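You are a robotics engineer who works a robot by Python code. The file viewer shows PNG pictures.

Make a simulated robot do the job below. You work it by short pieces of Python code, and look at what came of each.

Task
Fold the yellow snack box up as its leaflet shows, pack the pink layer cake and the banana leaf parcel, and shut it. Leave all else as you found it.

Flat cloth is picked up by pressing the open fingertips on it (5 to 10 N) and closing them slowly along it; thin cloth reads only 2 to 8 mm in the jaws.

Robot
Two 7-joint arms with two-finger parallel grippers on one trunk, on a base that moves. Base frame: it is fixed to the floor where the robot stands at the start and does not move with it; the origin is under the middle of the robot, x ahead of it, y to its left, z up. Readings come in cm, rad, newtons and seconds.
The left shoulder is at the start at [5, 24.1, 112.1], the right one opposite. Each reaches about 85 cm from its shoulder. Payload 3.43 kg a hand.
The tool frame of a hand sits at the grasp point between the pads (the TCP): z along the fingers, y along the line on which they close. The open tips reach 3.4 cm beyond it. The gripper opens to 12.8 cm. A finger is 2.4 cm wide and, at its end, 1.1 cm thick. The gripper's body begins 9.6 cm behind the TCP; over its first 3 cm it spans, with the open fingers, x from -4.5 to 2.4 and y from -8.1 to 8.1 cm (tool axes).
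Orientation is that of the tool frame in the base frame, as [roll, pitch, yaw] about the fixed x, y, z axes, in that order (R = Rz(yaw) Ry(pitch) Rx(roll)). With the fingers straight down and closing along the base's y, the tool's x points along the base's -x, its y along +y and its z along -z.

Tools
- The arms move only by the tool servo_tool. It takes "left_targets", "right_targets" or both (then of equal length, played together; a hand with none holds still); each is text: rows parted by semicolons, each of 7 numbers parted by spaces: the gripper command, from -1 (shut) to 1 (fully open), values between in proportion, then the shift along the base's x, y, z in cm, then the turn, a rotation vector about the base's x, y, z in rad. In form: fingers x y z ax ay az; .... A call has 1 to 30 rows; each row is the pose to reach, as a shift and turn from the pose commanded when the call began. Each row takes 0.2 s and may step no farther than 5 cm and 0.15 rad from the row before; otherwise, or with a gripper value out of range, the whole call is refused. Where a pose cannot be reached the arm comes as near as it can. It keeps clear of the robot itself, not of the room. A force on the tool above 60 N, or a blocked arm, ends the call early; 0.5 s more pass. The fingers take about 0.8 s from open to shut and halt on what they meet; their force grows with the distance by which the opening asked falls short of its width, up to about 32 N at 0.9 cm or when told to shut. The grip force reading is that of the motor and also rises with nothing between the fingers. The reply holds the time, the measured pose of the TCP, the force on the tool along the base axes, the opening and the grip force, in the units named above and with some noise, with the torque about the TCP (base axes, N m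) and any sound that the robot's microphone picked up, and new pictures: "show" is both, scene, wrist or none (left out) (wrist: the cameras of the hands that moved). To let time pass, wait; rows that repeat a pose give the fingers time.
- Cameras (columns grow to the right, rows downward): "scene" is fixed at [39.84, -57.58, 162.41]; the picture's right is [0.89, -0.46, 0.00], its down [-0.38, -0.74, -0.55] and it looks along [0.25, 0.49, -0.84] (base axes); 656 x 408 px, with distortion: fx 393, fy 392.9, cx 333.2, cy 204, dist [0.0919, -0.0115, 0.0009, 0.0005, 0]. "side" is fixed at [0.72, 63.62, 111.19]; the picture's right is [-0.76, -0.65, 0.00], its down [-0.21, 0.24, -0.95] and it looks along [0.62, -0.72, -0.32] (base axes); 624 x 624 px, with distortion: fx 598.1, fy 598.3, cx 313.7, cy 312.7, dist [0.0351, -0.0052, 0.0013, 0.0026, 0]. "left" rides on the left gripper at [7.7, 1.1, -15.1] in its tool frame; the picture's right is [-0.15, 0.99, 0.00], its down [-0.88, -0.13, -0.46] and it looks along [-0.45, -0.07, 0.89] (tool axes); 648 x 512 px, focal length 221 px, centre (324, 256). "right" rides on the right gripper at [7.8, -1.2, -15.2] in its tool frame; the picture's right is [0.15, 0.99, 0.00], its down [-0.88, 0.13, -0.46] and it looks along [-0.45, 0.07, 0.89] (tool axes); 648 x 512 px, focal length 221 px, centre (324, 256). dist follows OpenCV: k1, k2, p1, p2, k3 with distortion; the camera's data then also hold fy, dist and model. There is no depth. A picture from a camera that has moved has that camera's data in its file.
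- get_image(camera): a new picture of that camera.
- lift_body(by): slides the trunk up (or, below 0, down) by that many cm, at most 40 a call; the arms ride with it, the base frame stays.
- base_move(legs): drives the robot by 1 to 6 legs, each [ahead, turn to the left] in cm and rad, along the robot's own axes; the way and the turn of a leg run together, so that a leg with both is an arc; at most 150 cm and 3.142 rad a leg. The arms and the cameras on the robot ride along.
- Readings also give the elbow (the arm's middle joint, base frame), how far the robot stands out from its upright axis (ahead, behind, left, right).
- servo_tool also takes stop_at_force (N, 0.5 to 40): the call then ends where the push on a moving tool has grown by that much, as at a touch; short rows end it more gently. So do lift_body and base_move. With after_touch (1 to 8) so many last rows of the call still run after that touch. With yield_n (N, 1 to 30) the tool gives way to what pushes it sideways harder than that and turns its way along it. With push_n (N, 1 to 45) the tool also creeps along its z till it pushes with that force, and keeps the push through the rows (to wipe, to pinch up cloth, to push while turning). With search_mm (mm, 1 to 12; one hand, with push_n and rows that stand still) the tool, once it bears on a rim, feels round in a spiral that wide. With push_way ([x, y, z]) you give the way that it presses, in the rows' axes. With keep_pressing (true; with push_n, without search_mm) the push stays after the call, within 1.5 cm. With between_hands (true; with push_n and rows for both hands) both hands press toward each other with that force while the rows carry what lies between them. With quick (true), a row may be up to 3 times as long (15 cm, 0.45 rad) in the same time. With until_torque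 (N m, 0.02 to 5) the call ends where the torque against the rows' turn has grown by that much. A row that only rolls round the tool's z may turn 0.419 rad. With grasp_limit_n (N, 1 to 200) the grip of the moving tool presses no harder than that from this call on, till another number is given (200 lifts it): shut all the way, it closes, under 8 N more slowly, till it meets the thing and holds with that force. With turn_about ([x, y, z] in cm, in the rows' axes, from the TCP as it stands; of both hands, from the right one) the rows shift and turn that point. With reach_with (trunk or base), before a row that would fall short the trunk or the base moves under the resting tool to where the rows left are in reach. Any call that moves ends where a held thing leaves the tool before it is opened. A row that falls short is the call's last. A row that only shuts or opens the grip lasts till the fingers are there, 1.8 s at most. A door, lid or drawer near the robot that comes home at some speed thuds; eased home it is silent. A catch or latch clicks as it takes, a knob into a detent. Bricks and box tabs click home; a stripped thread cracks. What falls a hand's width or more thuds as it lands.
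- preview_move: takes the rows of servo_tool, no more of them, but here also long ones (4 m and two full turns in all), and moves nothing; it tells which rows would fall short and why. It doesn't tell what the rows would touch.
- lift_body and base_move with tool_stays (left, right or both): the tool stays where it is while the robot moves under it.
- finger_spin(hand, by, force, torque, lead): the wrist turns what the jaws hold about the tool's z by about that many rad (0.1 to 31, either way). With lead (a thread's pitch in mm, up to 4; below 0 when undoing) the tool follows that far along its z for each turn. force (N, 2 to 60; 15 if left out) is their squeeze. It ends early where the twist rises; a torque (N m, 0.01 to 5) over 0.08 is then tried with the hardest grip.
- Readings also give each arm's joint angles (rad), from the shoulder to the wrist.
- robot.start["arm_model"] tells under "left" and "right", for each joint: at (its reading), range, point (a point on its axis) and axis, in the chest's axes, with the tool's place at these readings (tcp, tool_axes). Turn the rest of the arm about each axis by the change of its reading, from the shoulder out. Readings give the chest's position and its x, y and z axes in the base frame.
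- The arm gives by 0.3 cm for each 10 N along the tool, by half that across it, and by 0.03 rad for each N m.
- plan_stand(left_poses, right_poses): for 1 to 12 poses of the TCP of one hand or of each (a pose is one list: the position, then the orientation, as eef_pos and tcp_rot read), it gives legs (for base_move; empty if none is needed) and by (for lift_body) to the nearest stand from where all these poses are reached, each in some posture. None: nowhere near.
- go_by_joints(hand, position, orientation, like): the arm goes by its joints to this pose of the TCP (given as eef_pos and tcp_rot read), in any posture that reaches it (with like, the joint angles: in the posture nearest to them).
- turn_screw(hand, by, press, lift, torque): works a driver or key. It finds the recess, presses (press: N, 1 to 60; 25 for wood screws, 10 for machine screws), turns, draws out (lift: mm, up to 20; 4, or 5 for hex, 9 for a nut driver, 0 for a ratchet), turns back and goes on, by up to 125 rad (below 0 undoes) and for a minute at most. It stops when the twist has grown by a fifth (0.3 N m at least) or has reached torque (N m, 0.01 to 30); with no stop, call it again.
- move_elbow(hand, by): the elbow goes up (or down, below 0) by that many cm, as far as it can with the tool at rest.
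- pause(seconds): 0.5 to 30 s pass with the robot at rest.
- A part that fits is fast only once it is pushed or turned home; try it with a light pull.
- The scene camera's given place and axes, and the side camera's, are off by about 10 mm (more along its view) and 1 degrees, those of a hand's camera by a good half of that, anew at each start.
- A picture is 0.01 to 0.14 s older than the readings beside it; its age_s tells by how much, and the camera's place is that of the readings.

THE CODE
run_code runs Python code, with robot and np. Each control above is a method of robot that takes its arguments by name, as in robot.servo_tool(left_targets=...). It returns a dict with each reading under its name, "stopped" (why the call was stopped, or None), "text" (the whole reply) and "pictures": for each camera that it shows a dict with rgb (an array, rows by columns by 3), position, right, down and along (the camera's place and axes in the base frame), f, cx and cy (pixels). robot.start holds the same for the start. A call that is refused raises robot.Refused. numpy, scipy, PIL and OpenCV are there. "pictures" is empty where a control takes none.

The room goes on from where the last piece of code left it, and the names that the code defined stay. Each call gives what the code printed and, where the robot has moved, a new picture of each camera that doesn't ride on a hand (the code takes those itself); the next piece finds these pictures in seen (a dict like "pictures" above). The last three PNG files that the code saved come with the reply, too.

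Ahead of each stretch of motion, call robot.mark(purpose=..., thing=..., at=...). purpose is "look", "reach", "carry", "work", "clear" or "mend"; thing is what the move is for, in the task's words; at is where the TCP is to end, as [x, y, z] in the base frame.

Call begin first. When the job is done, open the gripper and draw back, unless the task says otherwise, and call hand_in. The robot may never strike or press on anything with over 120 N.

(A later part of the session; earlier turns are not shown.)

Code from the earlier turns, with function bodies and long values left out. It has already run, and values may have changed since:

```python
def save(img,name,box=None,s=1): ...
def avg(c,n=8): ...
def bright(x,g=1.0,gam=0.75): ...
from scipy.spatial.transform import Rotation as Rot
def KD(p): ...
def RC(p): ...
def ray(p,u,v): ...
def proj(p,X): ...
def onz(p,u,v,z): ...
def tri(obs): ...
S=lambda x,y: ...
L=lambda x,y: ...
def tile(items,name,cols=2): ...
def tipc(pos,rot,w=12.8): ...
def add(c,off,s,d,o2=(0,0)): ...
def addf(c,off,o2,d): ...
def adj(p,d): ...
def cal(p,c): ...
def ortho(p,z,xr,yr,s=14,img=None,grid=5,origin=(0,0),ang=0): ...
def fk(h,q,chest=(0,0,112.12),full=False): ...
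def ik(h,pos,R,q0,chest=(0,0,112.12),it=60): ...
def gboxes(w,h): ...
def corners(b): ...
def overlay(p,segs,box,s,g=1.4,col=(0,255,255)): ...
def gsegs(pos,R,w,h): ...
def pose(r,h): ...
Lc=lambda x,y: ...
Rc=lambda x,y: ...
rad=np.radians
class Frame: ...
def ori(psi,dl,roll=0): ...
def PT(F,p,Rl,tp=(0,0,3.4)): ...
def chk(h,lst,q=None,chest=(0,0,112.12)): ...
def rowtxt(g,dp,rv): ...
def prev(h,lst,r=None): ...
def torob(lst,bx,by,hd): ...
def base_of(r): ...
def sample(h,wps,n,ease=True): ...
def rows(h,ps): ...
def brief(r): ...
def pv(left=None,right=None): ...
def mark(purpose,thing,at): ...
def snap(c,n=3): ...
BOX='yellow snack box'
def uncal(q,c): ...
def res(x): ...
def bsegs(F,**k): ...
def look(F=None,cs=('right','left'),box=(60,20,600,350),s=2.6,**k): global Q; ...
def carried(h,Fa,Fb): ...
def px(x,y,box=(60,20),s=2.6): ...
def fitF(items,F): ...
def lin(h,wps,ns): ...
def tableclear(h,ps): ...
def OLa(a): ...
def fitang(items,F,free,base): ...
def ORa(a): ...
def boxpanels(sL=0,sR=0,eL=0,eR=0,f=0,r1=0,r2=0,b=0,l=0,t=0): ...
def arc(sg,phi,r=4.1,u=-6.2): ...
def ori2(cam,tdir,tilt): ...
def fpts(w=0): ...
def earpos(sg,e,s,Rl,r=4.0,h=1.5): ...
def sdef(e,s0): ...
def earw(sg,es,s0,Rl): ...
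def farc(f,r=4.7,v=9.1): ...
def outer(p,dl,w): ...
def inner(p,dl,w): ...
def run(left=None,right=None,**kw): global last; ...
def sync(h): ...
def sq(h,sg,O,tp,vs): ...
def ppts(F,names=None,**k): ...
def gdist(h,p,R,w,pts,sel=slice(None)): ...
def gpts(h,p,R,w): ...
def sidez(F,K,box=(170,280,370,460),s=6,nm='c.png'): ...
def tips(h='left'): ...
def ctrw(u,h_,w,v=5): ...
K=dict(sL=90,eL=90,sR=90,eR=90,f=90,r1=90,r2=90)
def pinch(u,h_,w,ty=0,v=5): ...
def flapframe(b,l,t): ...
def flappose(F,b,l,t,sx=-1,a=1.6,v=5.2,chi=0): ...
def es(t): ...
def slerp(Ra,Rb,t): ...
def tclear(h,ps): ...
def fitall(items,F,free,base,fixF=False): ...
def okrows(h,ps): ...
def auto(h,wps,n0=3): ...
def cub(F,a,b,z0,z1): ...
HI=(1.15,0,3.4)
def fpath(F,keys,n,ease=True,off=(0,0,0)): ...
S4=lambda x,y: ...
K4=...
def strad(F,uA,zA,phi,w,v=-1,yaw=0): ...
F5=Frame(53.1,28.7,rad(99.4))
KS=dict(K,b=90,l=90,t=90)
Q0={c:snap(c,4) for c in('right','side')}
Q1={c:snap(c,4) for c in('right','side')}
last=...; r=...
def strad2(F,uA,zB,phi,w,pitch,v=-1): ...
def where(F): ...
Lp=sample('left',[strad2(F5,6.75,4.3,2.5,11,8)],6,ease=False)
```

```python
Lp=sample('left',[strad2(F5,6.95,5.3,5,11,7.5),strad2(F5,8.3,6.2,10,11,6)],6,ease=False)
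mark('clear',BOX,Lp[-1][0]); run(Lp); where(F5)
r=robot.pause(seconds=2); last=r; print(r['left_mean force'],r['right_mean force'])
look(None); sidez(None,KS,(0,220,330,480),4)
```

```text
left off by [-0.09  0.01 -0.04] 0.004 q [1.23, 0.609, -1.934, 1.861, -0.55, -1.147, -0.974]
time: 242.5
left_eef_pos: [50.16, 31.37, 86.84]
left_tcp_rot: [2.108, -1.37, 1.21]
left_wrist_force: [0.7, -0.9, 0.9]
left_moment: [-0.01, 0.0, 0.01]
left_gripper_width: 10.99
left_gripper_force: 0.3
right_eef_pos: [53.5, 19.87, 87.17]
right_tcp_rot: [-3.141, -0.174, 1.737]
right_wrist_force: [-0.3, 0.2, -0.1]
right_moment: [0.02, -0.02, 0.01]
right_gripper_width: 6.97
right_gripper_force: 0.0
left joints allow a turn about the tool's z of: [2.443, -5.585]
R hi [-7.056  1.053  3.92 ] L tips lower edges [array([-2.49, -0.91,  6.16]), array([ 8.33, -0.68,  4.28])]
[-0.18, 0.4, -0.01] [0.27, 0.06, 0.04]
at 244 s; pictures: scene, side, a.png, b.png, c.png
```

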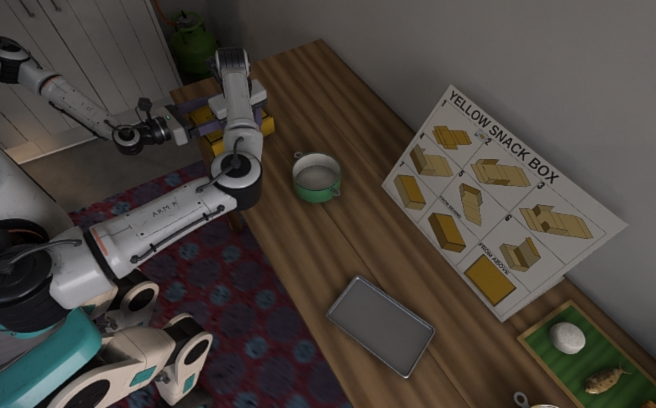

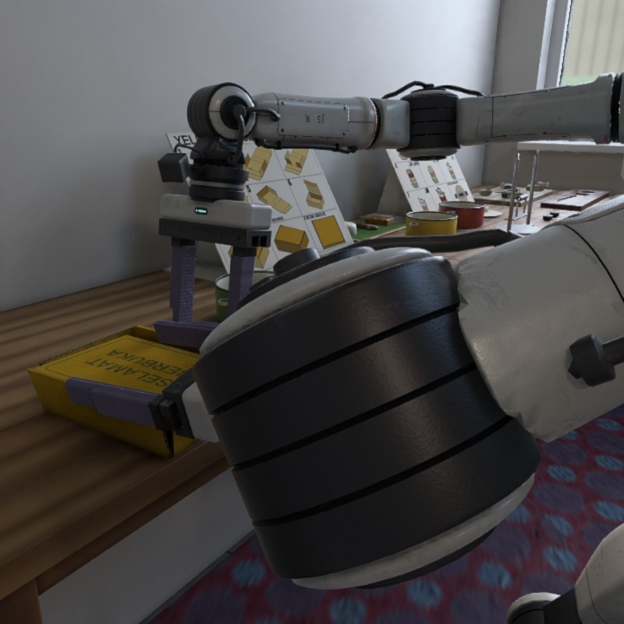

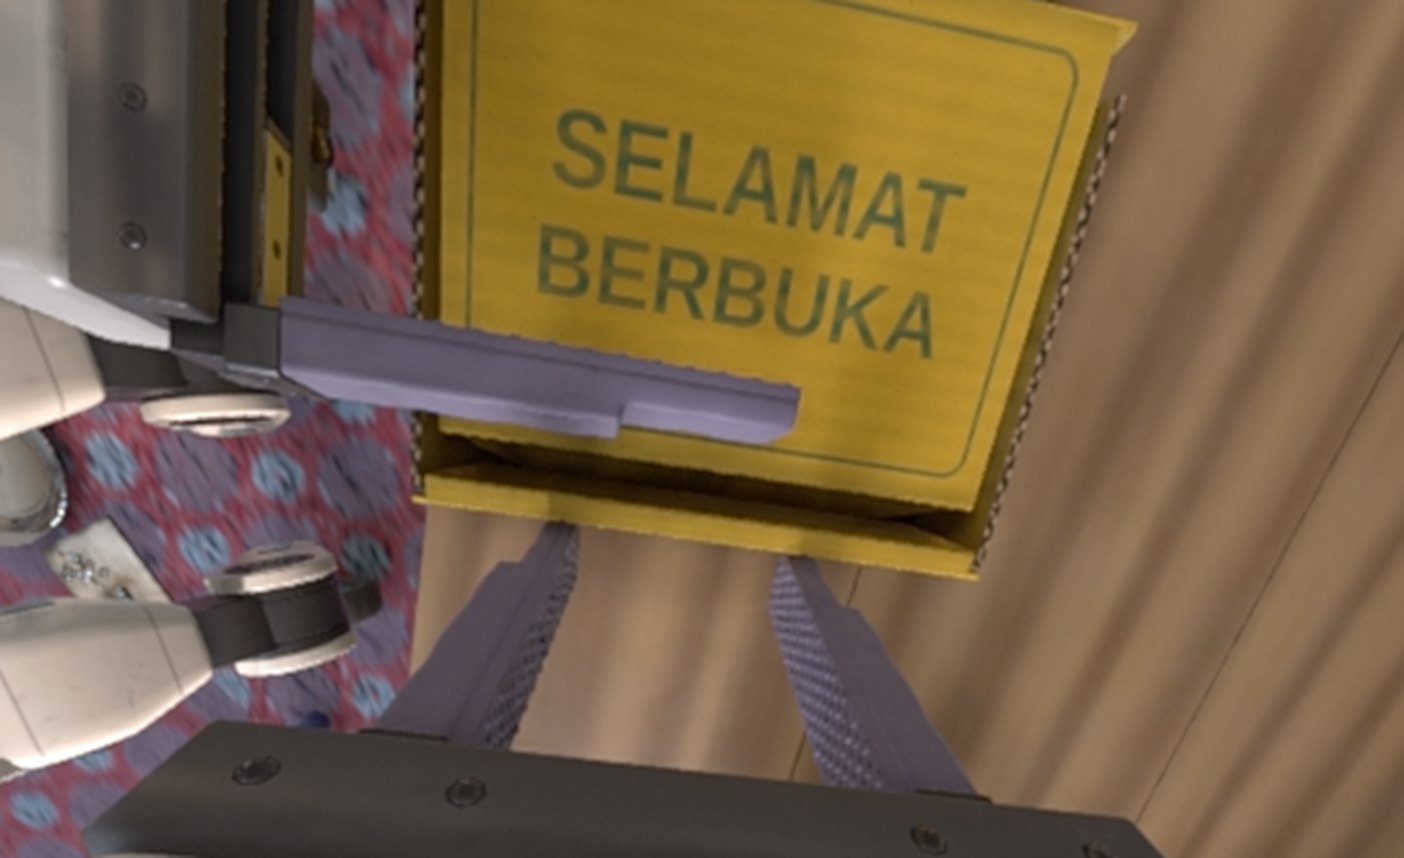

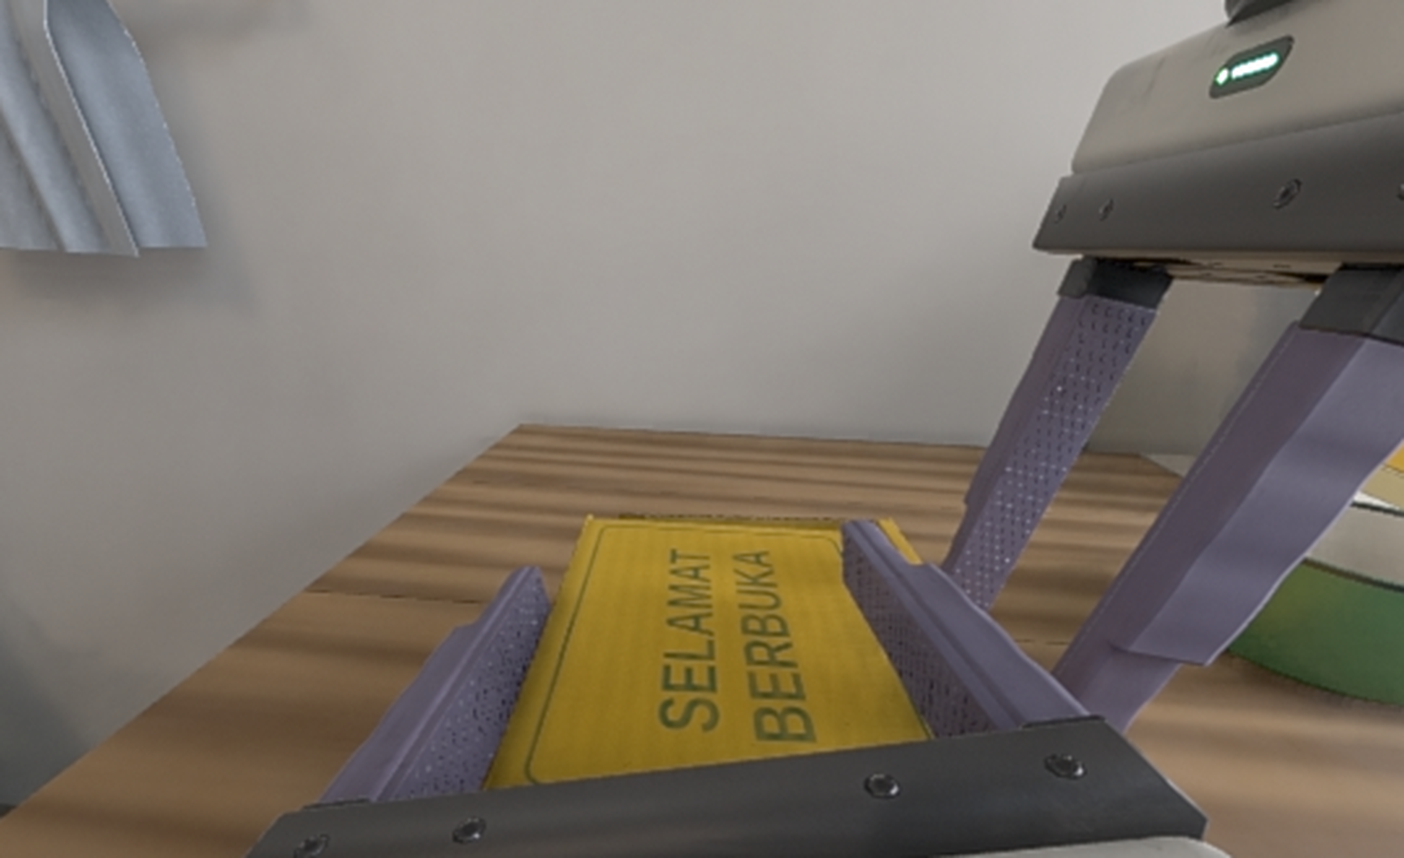

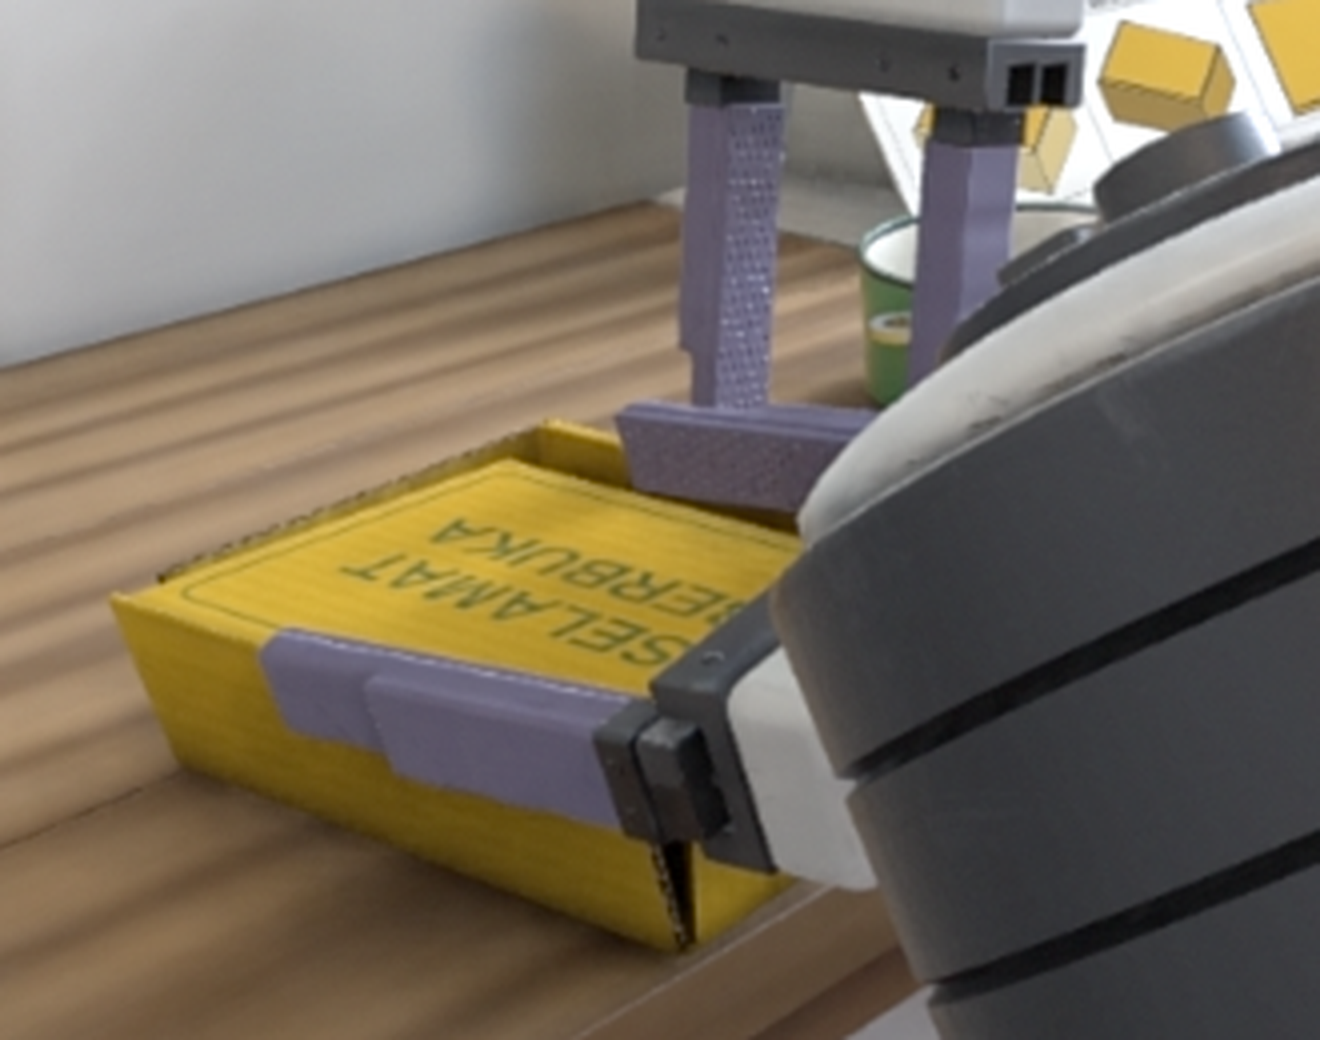

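```python
Lp=sample('left',[strad2(F5,9.0,6.3,10,11,6),strad2(F5,10.2,7.2,10,11,6)],5)
mark('clear',BOX,Lp[-1][0]); run(Lp); where(F5)
r=robot.pause(seconds=3); last=r; print(r['left_mean force'],r['right_mean force'])
look(None); sidez(None,KS,(0,220,330,480),4)
```

```text
left off by [-0.13  0.03 -0.  ] 0.004 q [1.255, 0.67, -1.93, 1.888, -0.546, -1.107, -0.972]
time: 245.7
left_eef_pos: [49.81, 33.27, 87.88]
left_tcp_rot: [2.104, -1.37, 1.213]
left_wrist_force: [-0.3, 0.1, 0.4]
left_moment: [-0.03, -0.03, 0.0]
left_gripper_width: 10.99
left_gripper_force: 0.0
right_eef_pos: [53.51, 19.86, 87.16]
right_tcp_rot: [-3.141, -0.174, 1.735]
right_wrist_force: [-0.5, 0.0, 0.5]
right_moment: [0.0, -0.02, 0.0]
right_gripper_width: 6.97
right_gripper_force: 0.1
left joints allow a turn about the tool's z of: [2.443, -5.934]
R hi [-7.067  1.042  3.91 ] L tips lower edges [array([-0.57, -0.87,  7.2 ]), array([10.26, -0.65,  5.32])]
[-0.18, 0.1, 0.83] [-0.2, -0.14, 0.12]
at 249 s; pictures: scene, side, a.png, b.png, c.png
```

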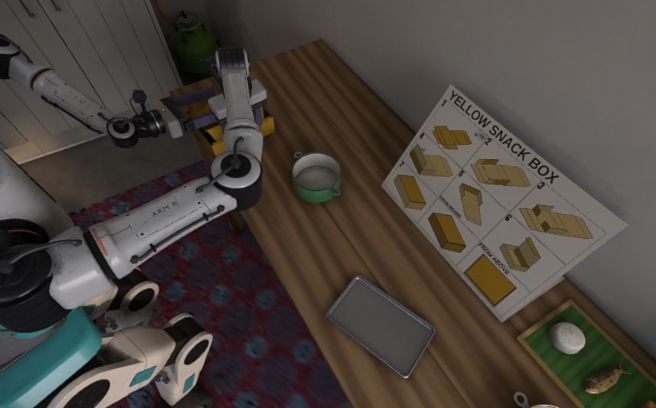

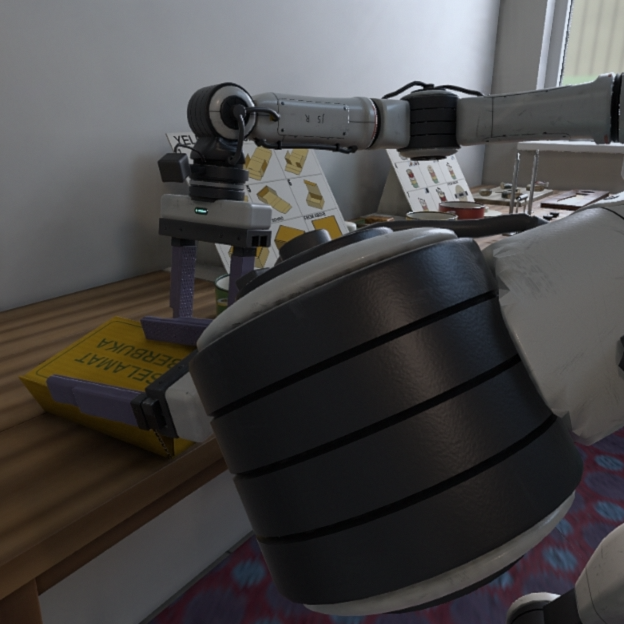

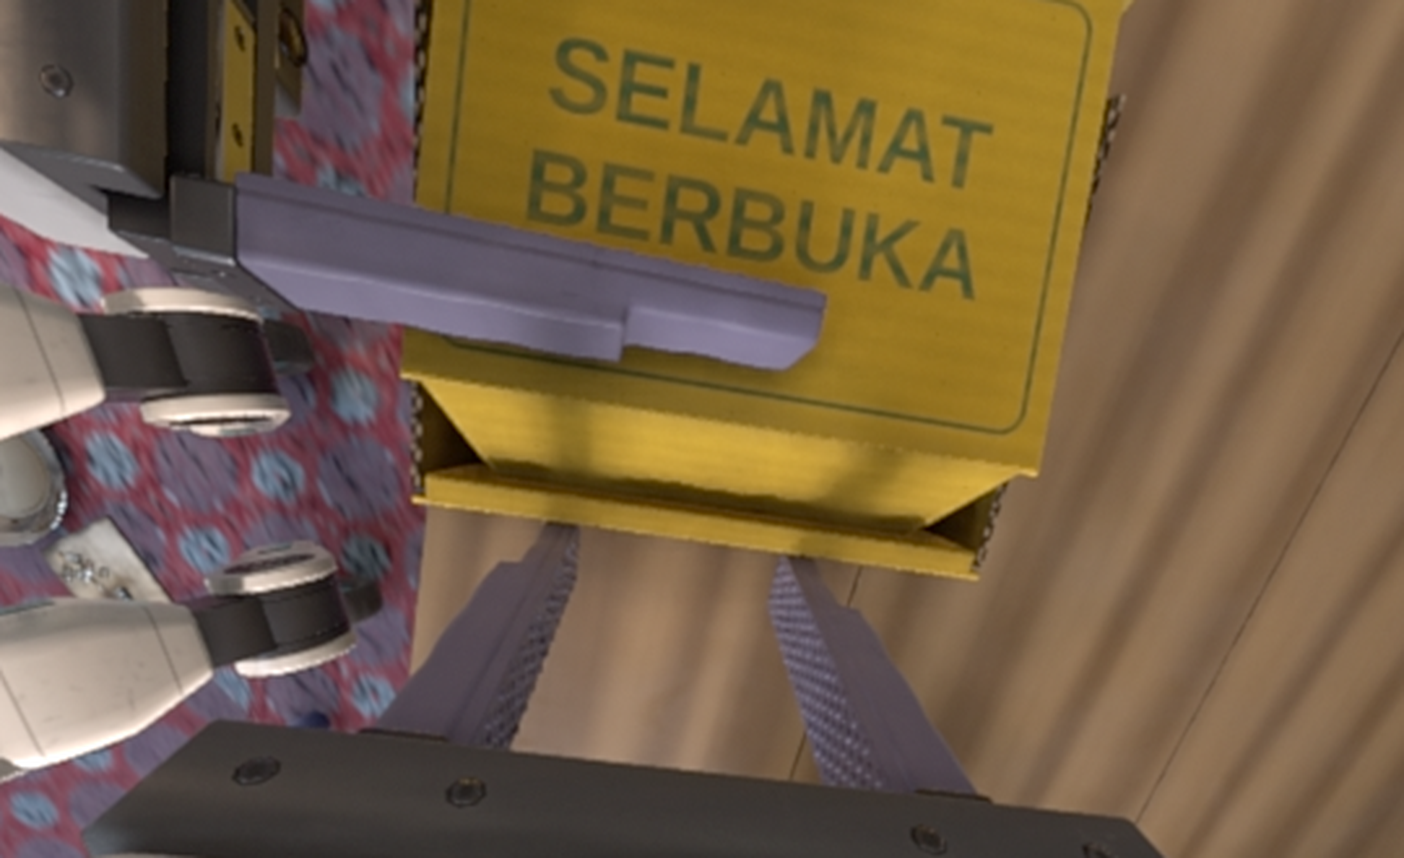

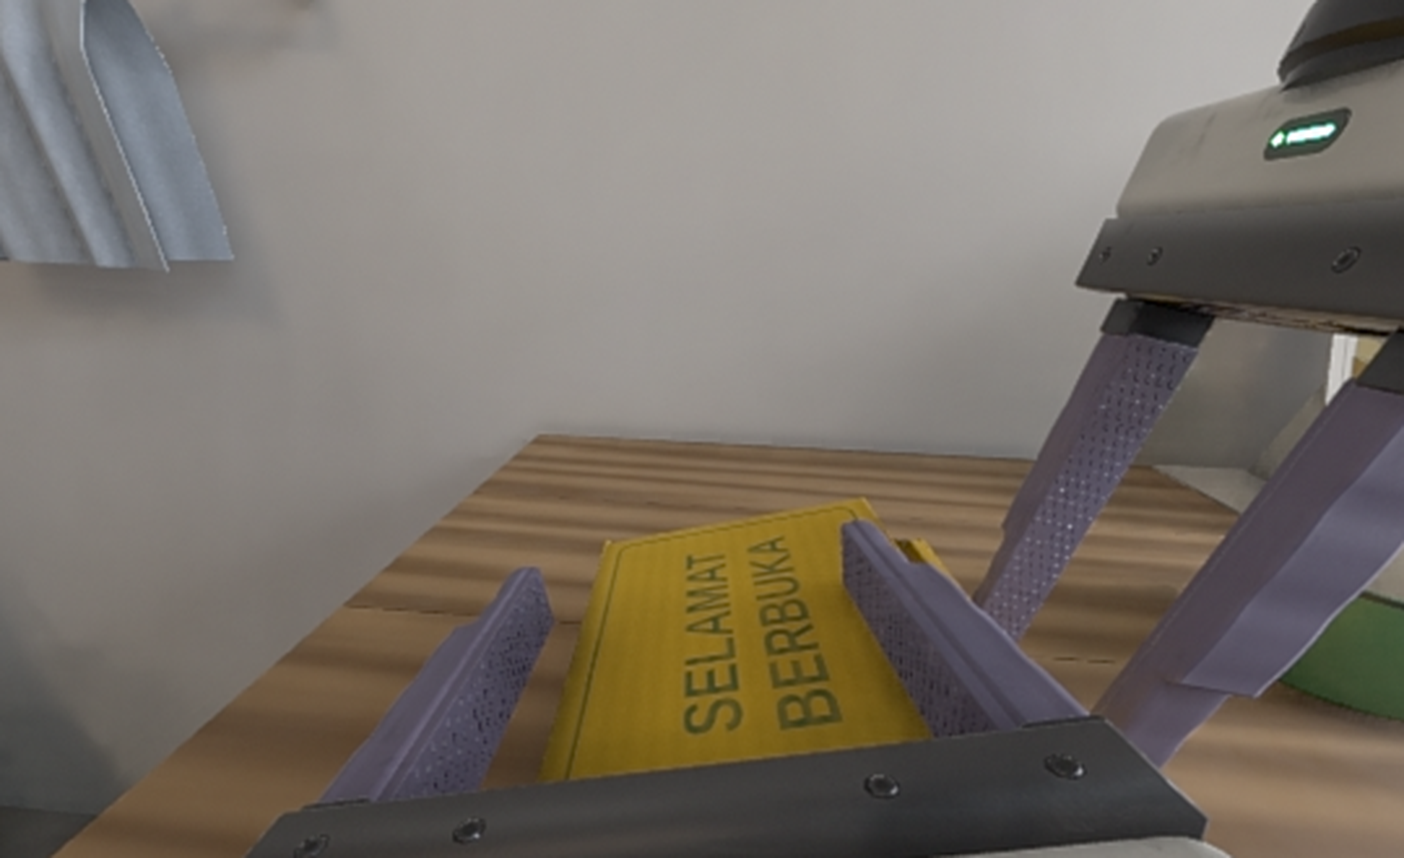

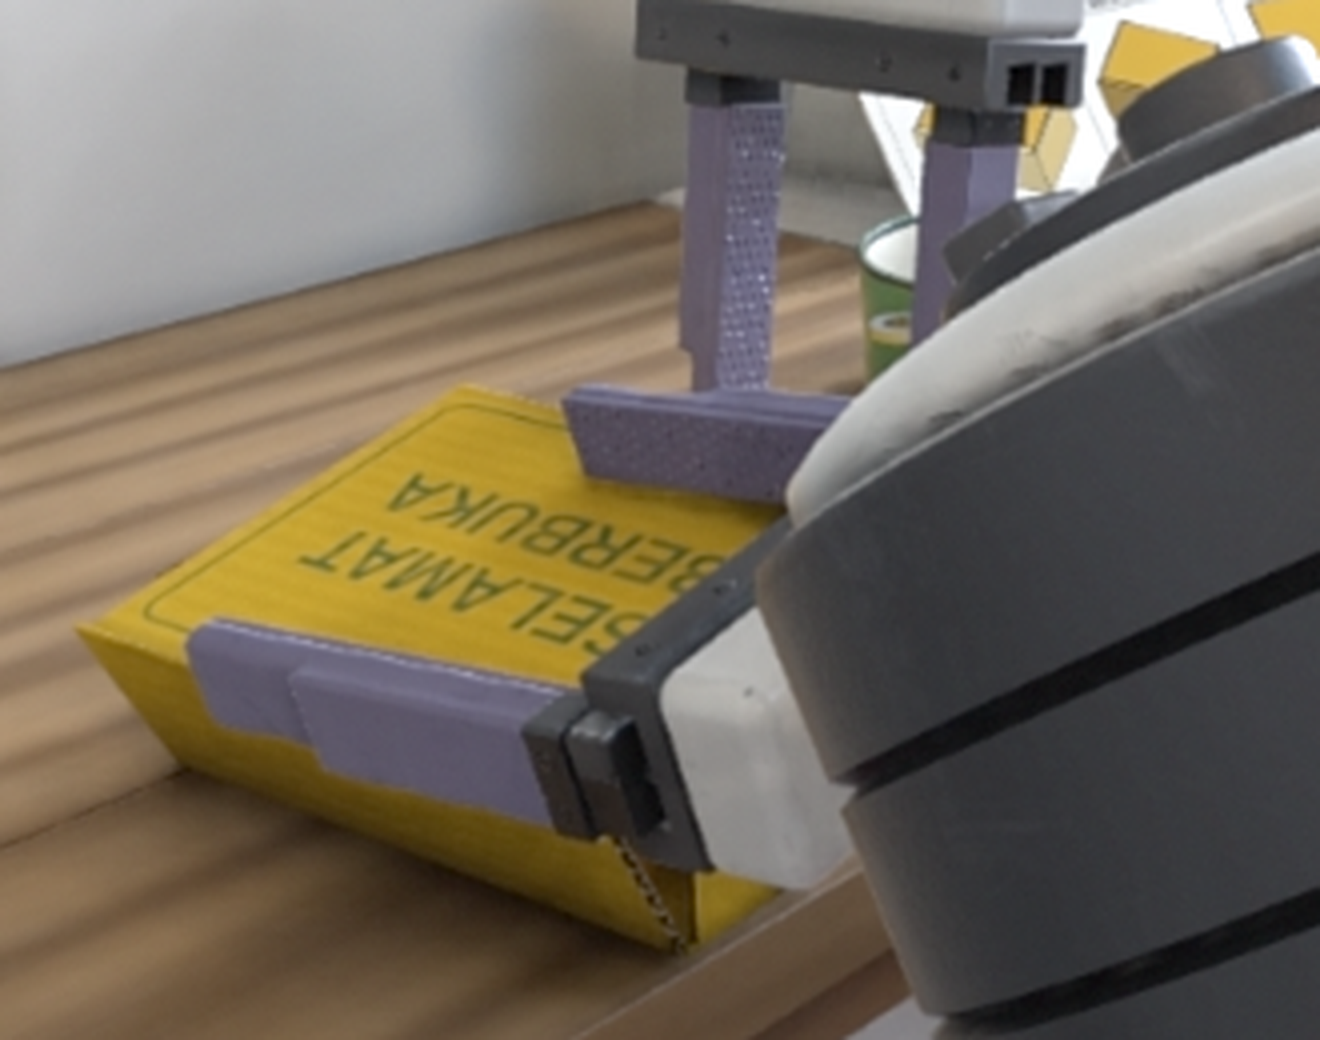

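```python
def strad3(F,uA,zA,phi,w,pitch,v=-1):
    """uA,zA: the rear pad's lower edge at the tip"""
    c=np.array([-np.cos(rad(phi)),0,np.sin(rad(phi))]); x=np.array([np.sin(rad(phi)),0,np.cos(rad(phi))]); z=np.array([0,-1.,0])
    Rx=Rot.from_euler('x',rad(pitch)).as_matrix(); c,x,z=Rx@c,Rx@x,Rx@z
    return (*PT(F,np.array([uA,v,zA])+1.2*x+c*w/2,np.stack([x,np.cross(z,x),z],1)),w)
F6=Frame(52.85,28.55,rad(99.6))
sync('left')
Lp=lin('left',[[strad3(F6,10.0,4.5,35,8.5,13),strad3(F6,9.6,3.9,62,6,22)],[strad3(F6,7.3,3.9,62,6,22)]],[10,5])
pr,Rr=pose(last,'right')
print(tclear('left',Lp),[float(gdist('left',*a,ppts(F6,['sL'],**K)).min()) for a in Lp],min(gdist('right',pr,Rr,7,gpts('left',*a)).min() for a in Lp))
for u,z in((6,3.9),(4.5,3.6)):
    a=strad3(F6,u,z,62,6,22); print(gdist('left',*a,ppts(F6,['sL'],**K)).min())
if okrows('left',Lp) and pv(Lp):
    mark('mend',BOX,Lp[-1][0]); run(Lp); where(F6)
    look(None); sidez(None,KS,(0,180,330,480),3.6)
```

```text
3.1 [2.9, 2.9, 2.9, 2.9, 2.9, 3.0, 3.0, 3.1, 3.1, 3.1, 3.1, 3.1, 2.6, 2.1, 1.8] 5.9
1.1
0.8
preview: every row is in reach
left off by [0.02 0.04 0.16] 0.014 q [1.227, 0.749, -1.655, 1.913, -0.035, -0.925, -0.515]
time: 252.0
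left_eef_pos: [50.77, 35.29, 88.41]
left_tcp_rot: [1.992, -0.46, 1.538]
left_wrist_force: [0.0, 3.0, 1.7]
left_moment: [0.09, 0.05, -0.06]
left_gripper_width: 5.99
left_gripper_force: 0.0
right_eef_pos: [53.52, 19.82, 87.18]
right_tcp_rot: [-3.141, -0.174, 1.735]
right_wrist_force: [0.6, -1.5, -0.9]
right_moment: [0.02, -0.04, -0.02]
right_gripper_width: 6.97
right_gripper_force: 0.1
left joints allow a turn about the tool's z of: [3.316, -4.363]
R hi [-6.998  0.792  3.93 ] L tips lower edges [array([ 4.49, -2.98,  8.98]), array([ 7.36, -1.06,  4.08])]
at 252 s; pictures: scene, side, a.png, b.png, c.png
```

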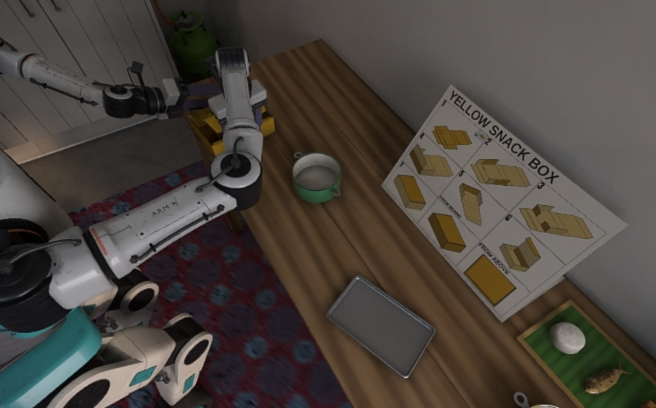

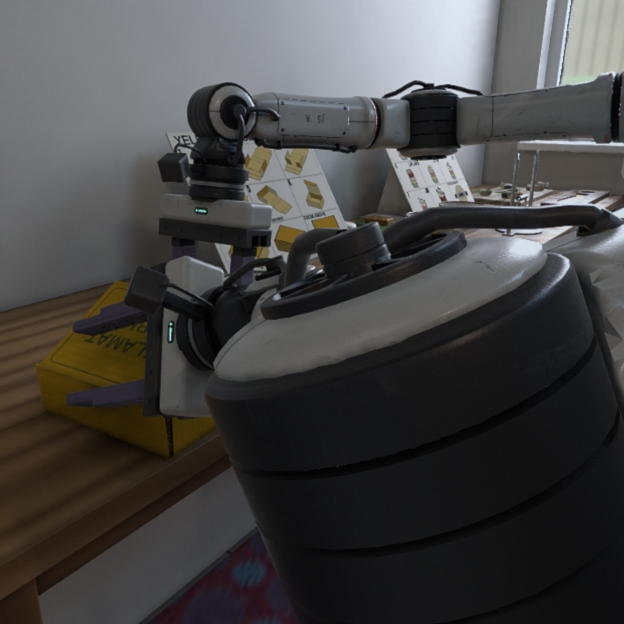

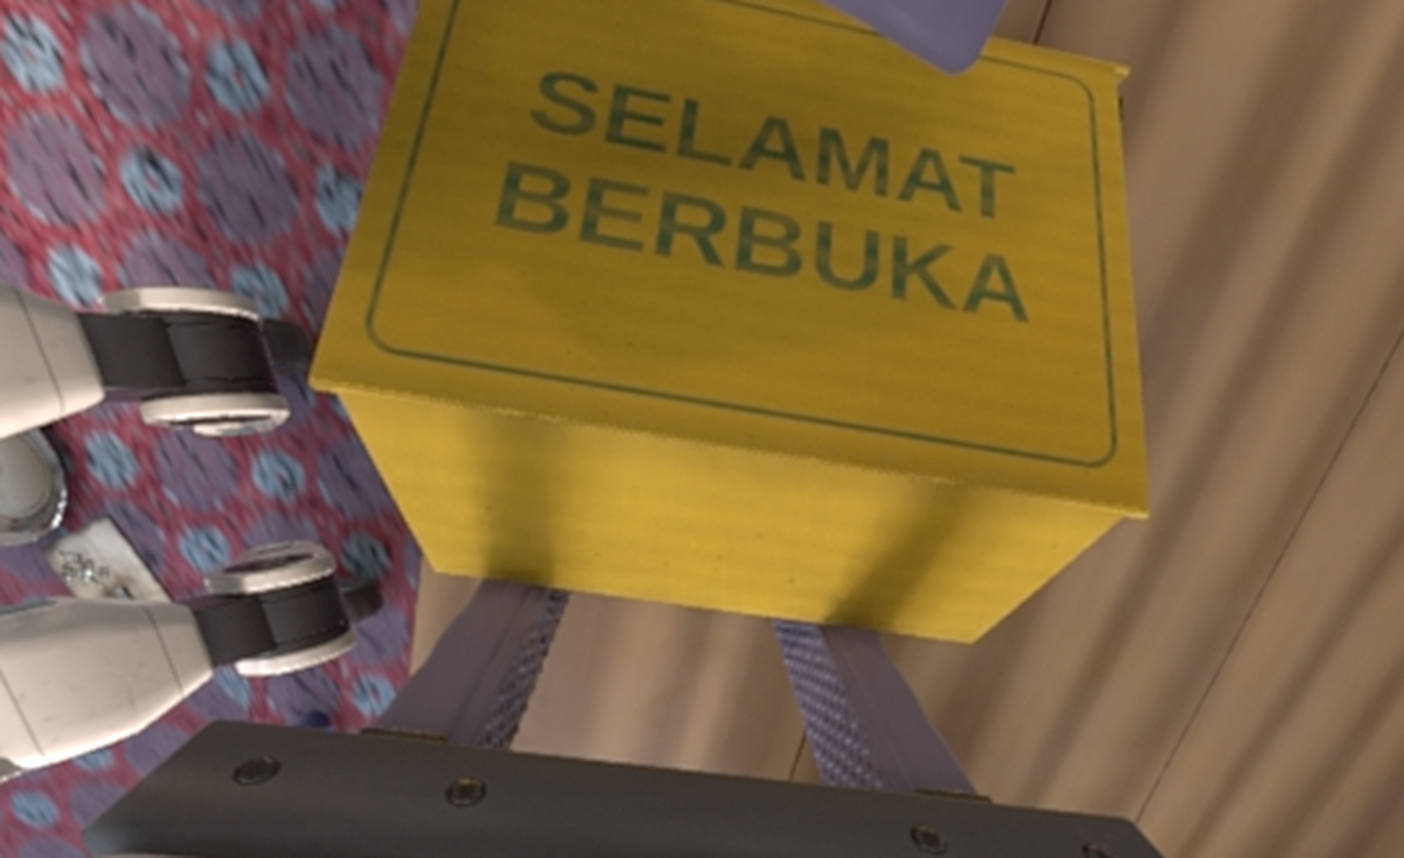

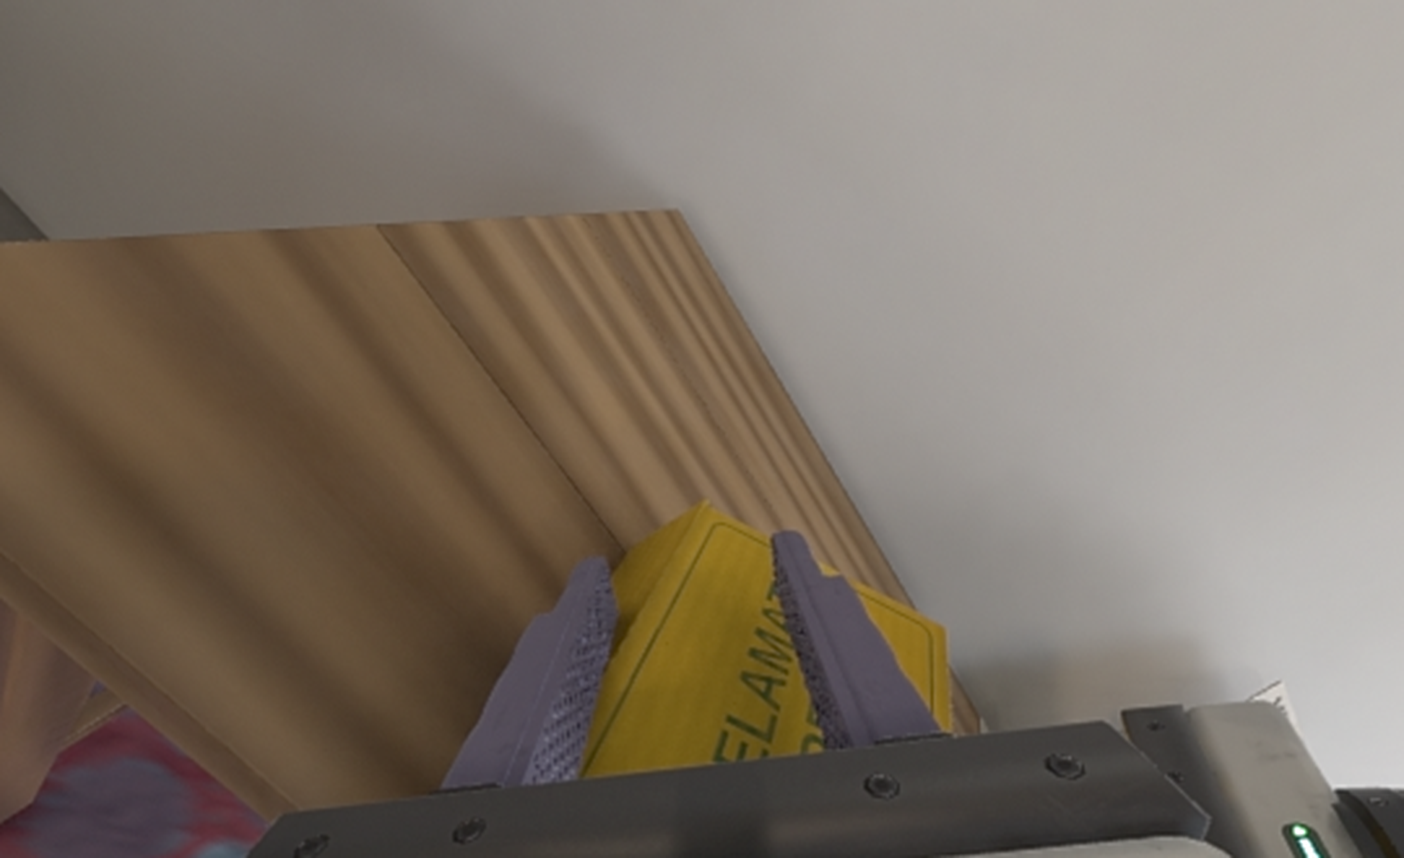

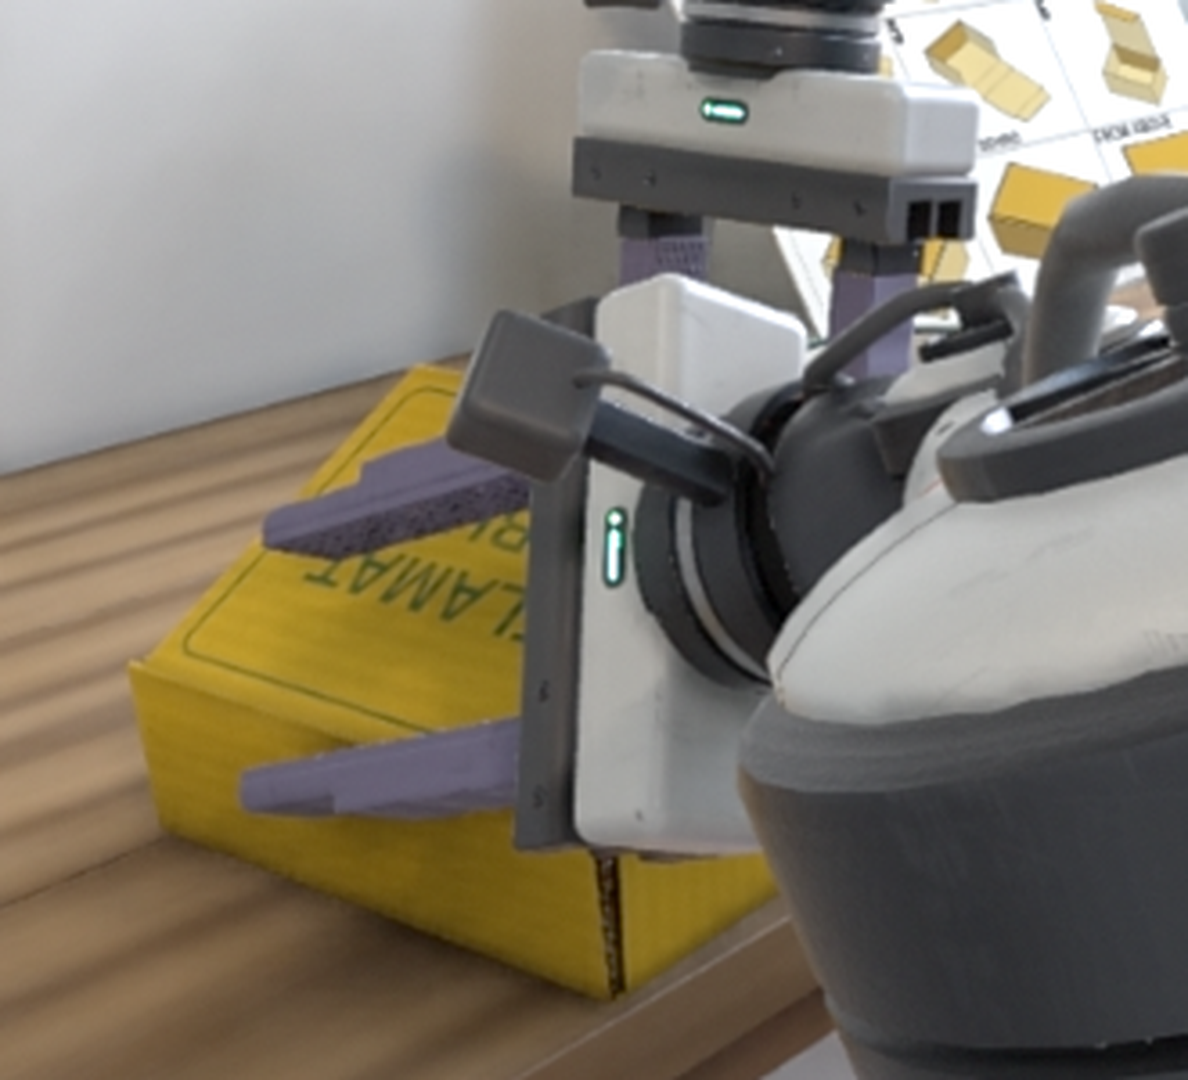

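```python
S36=lambda x,y:(x/3.6,180+y/3.6)
_,Ko=fitall([('right',(1131,69),'back',3),('right',(310,388),'lid',2),('right',(1147,516),'lid',3),('right',(436,571),'flap',2),('right',(972,642),'flap',3),('left',(706,502),'back',3),('left',(946,628),'lid',3),('side',S36(130,662),'back',3),('side',S36(415,367),'lid',3)],F6,['b','l','t'],dict(K,b=85,l=60,t=45),True)
r=robot.pause(seconds=1.5); print(r['left_mean force'],r['right_mean force'])
Lp=sample('left',[strad3(F6,5.7,3.9,62,6,22)],8,ease=False)
mark('work',BOX,Lp[-1][0]); run(Lp,stop_at_force=7); where(F6)
look(None); sidez(None,KS,(0,180,330,480),3.6)
```

```text
[52.85 28.55 80.1 ] 99.6 {'b': np.float64(86.5), 'l': np.float64(64.2), 't': np.float64(57.8)} res [ 1.6 -1.   0.9 -0.9  1.3 -0.7  0.7  0.2  0.6 -0.1  1.9  2.5  0.2  3.6  1.1  0.   1.6  0.4]
[-0.48, 2.6, 1.38] [0.55, -2.11, 0.22]
left off by [-0.18  1.01 -0.02] 0.007 q [1.243, 0.728, -1.674, 1.916, -0.028, -0.955, -0.501]
time: 255.6
left_eef_pos: [50.84, 34.68, 88.23]
left_tcp_rot: [1.997, -0.457, 1.542]
left_wrist_force: [-1.5, 3.3, 1.4]
left_moment: [0.15, 0.1, -0.01]
left_gripper_width: 6.01
left_gripper_force: 0.7
right_eef_pos: [53.63, 19.57, 87.25]
right_tcp_rot: [-3.139, -0.16, 1.735]
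right_wrist_force: [0.8, -2.7, -0.4]
right_moment: [-0.04, 0.05, 0.02]
right_gripper_width: 6.97
right_gripper_force: 0.0
left joints allow a turn about the tool's z of: [3.316, -4.363]
stopped in row 8 (left hand): the force on the tool changed by as much as was asked; the commanded pose now lies on the row's line, as far along as the tool got
R hi [-7.307  0.732  3.977] L tips lower edges [array([ 3.9 , -2.97,  8.79]), array([ 6.75, -1.  ,  3.88])]
at 256 s; pictures: scene, side, a.png, b.png, c.png
```

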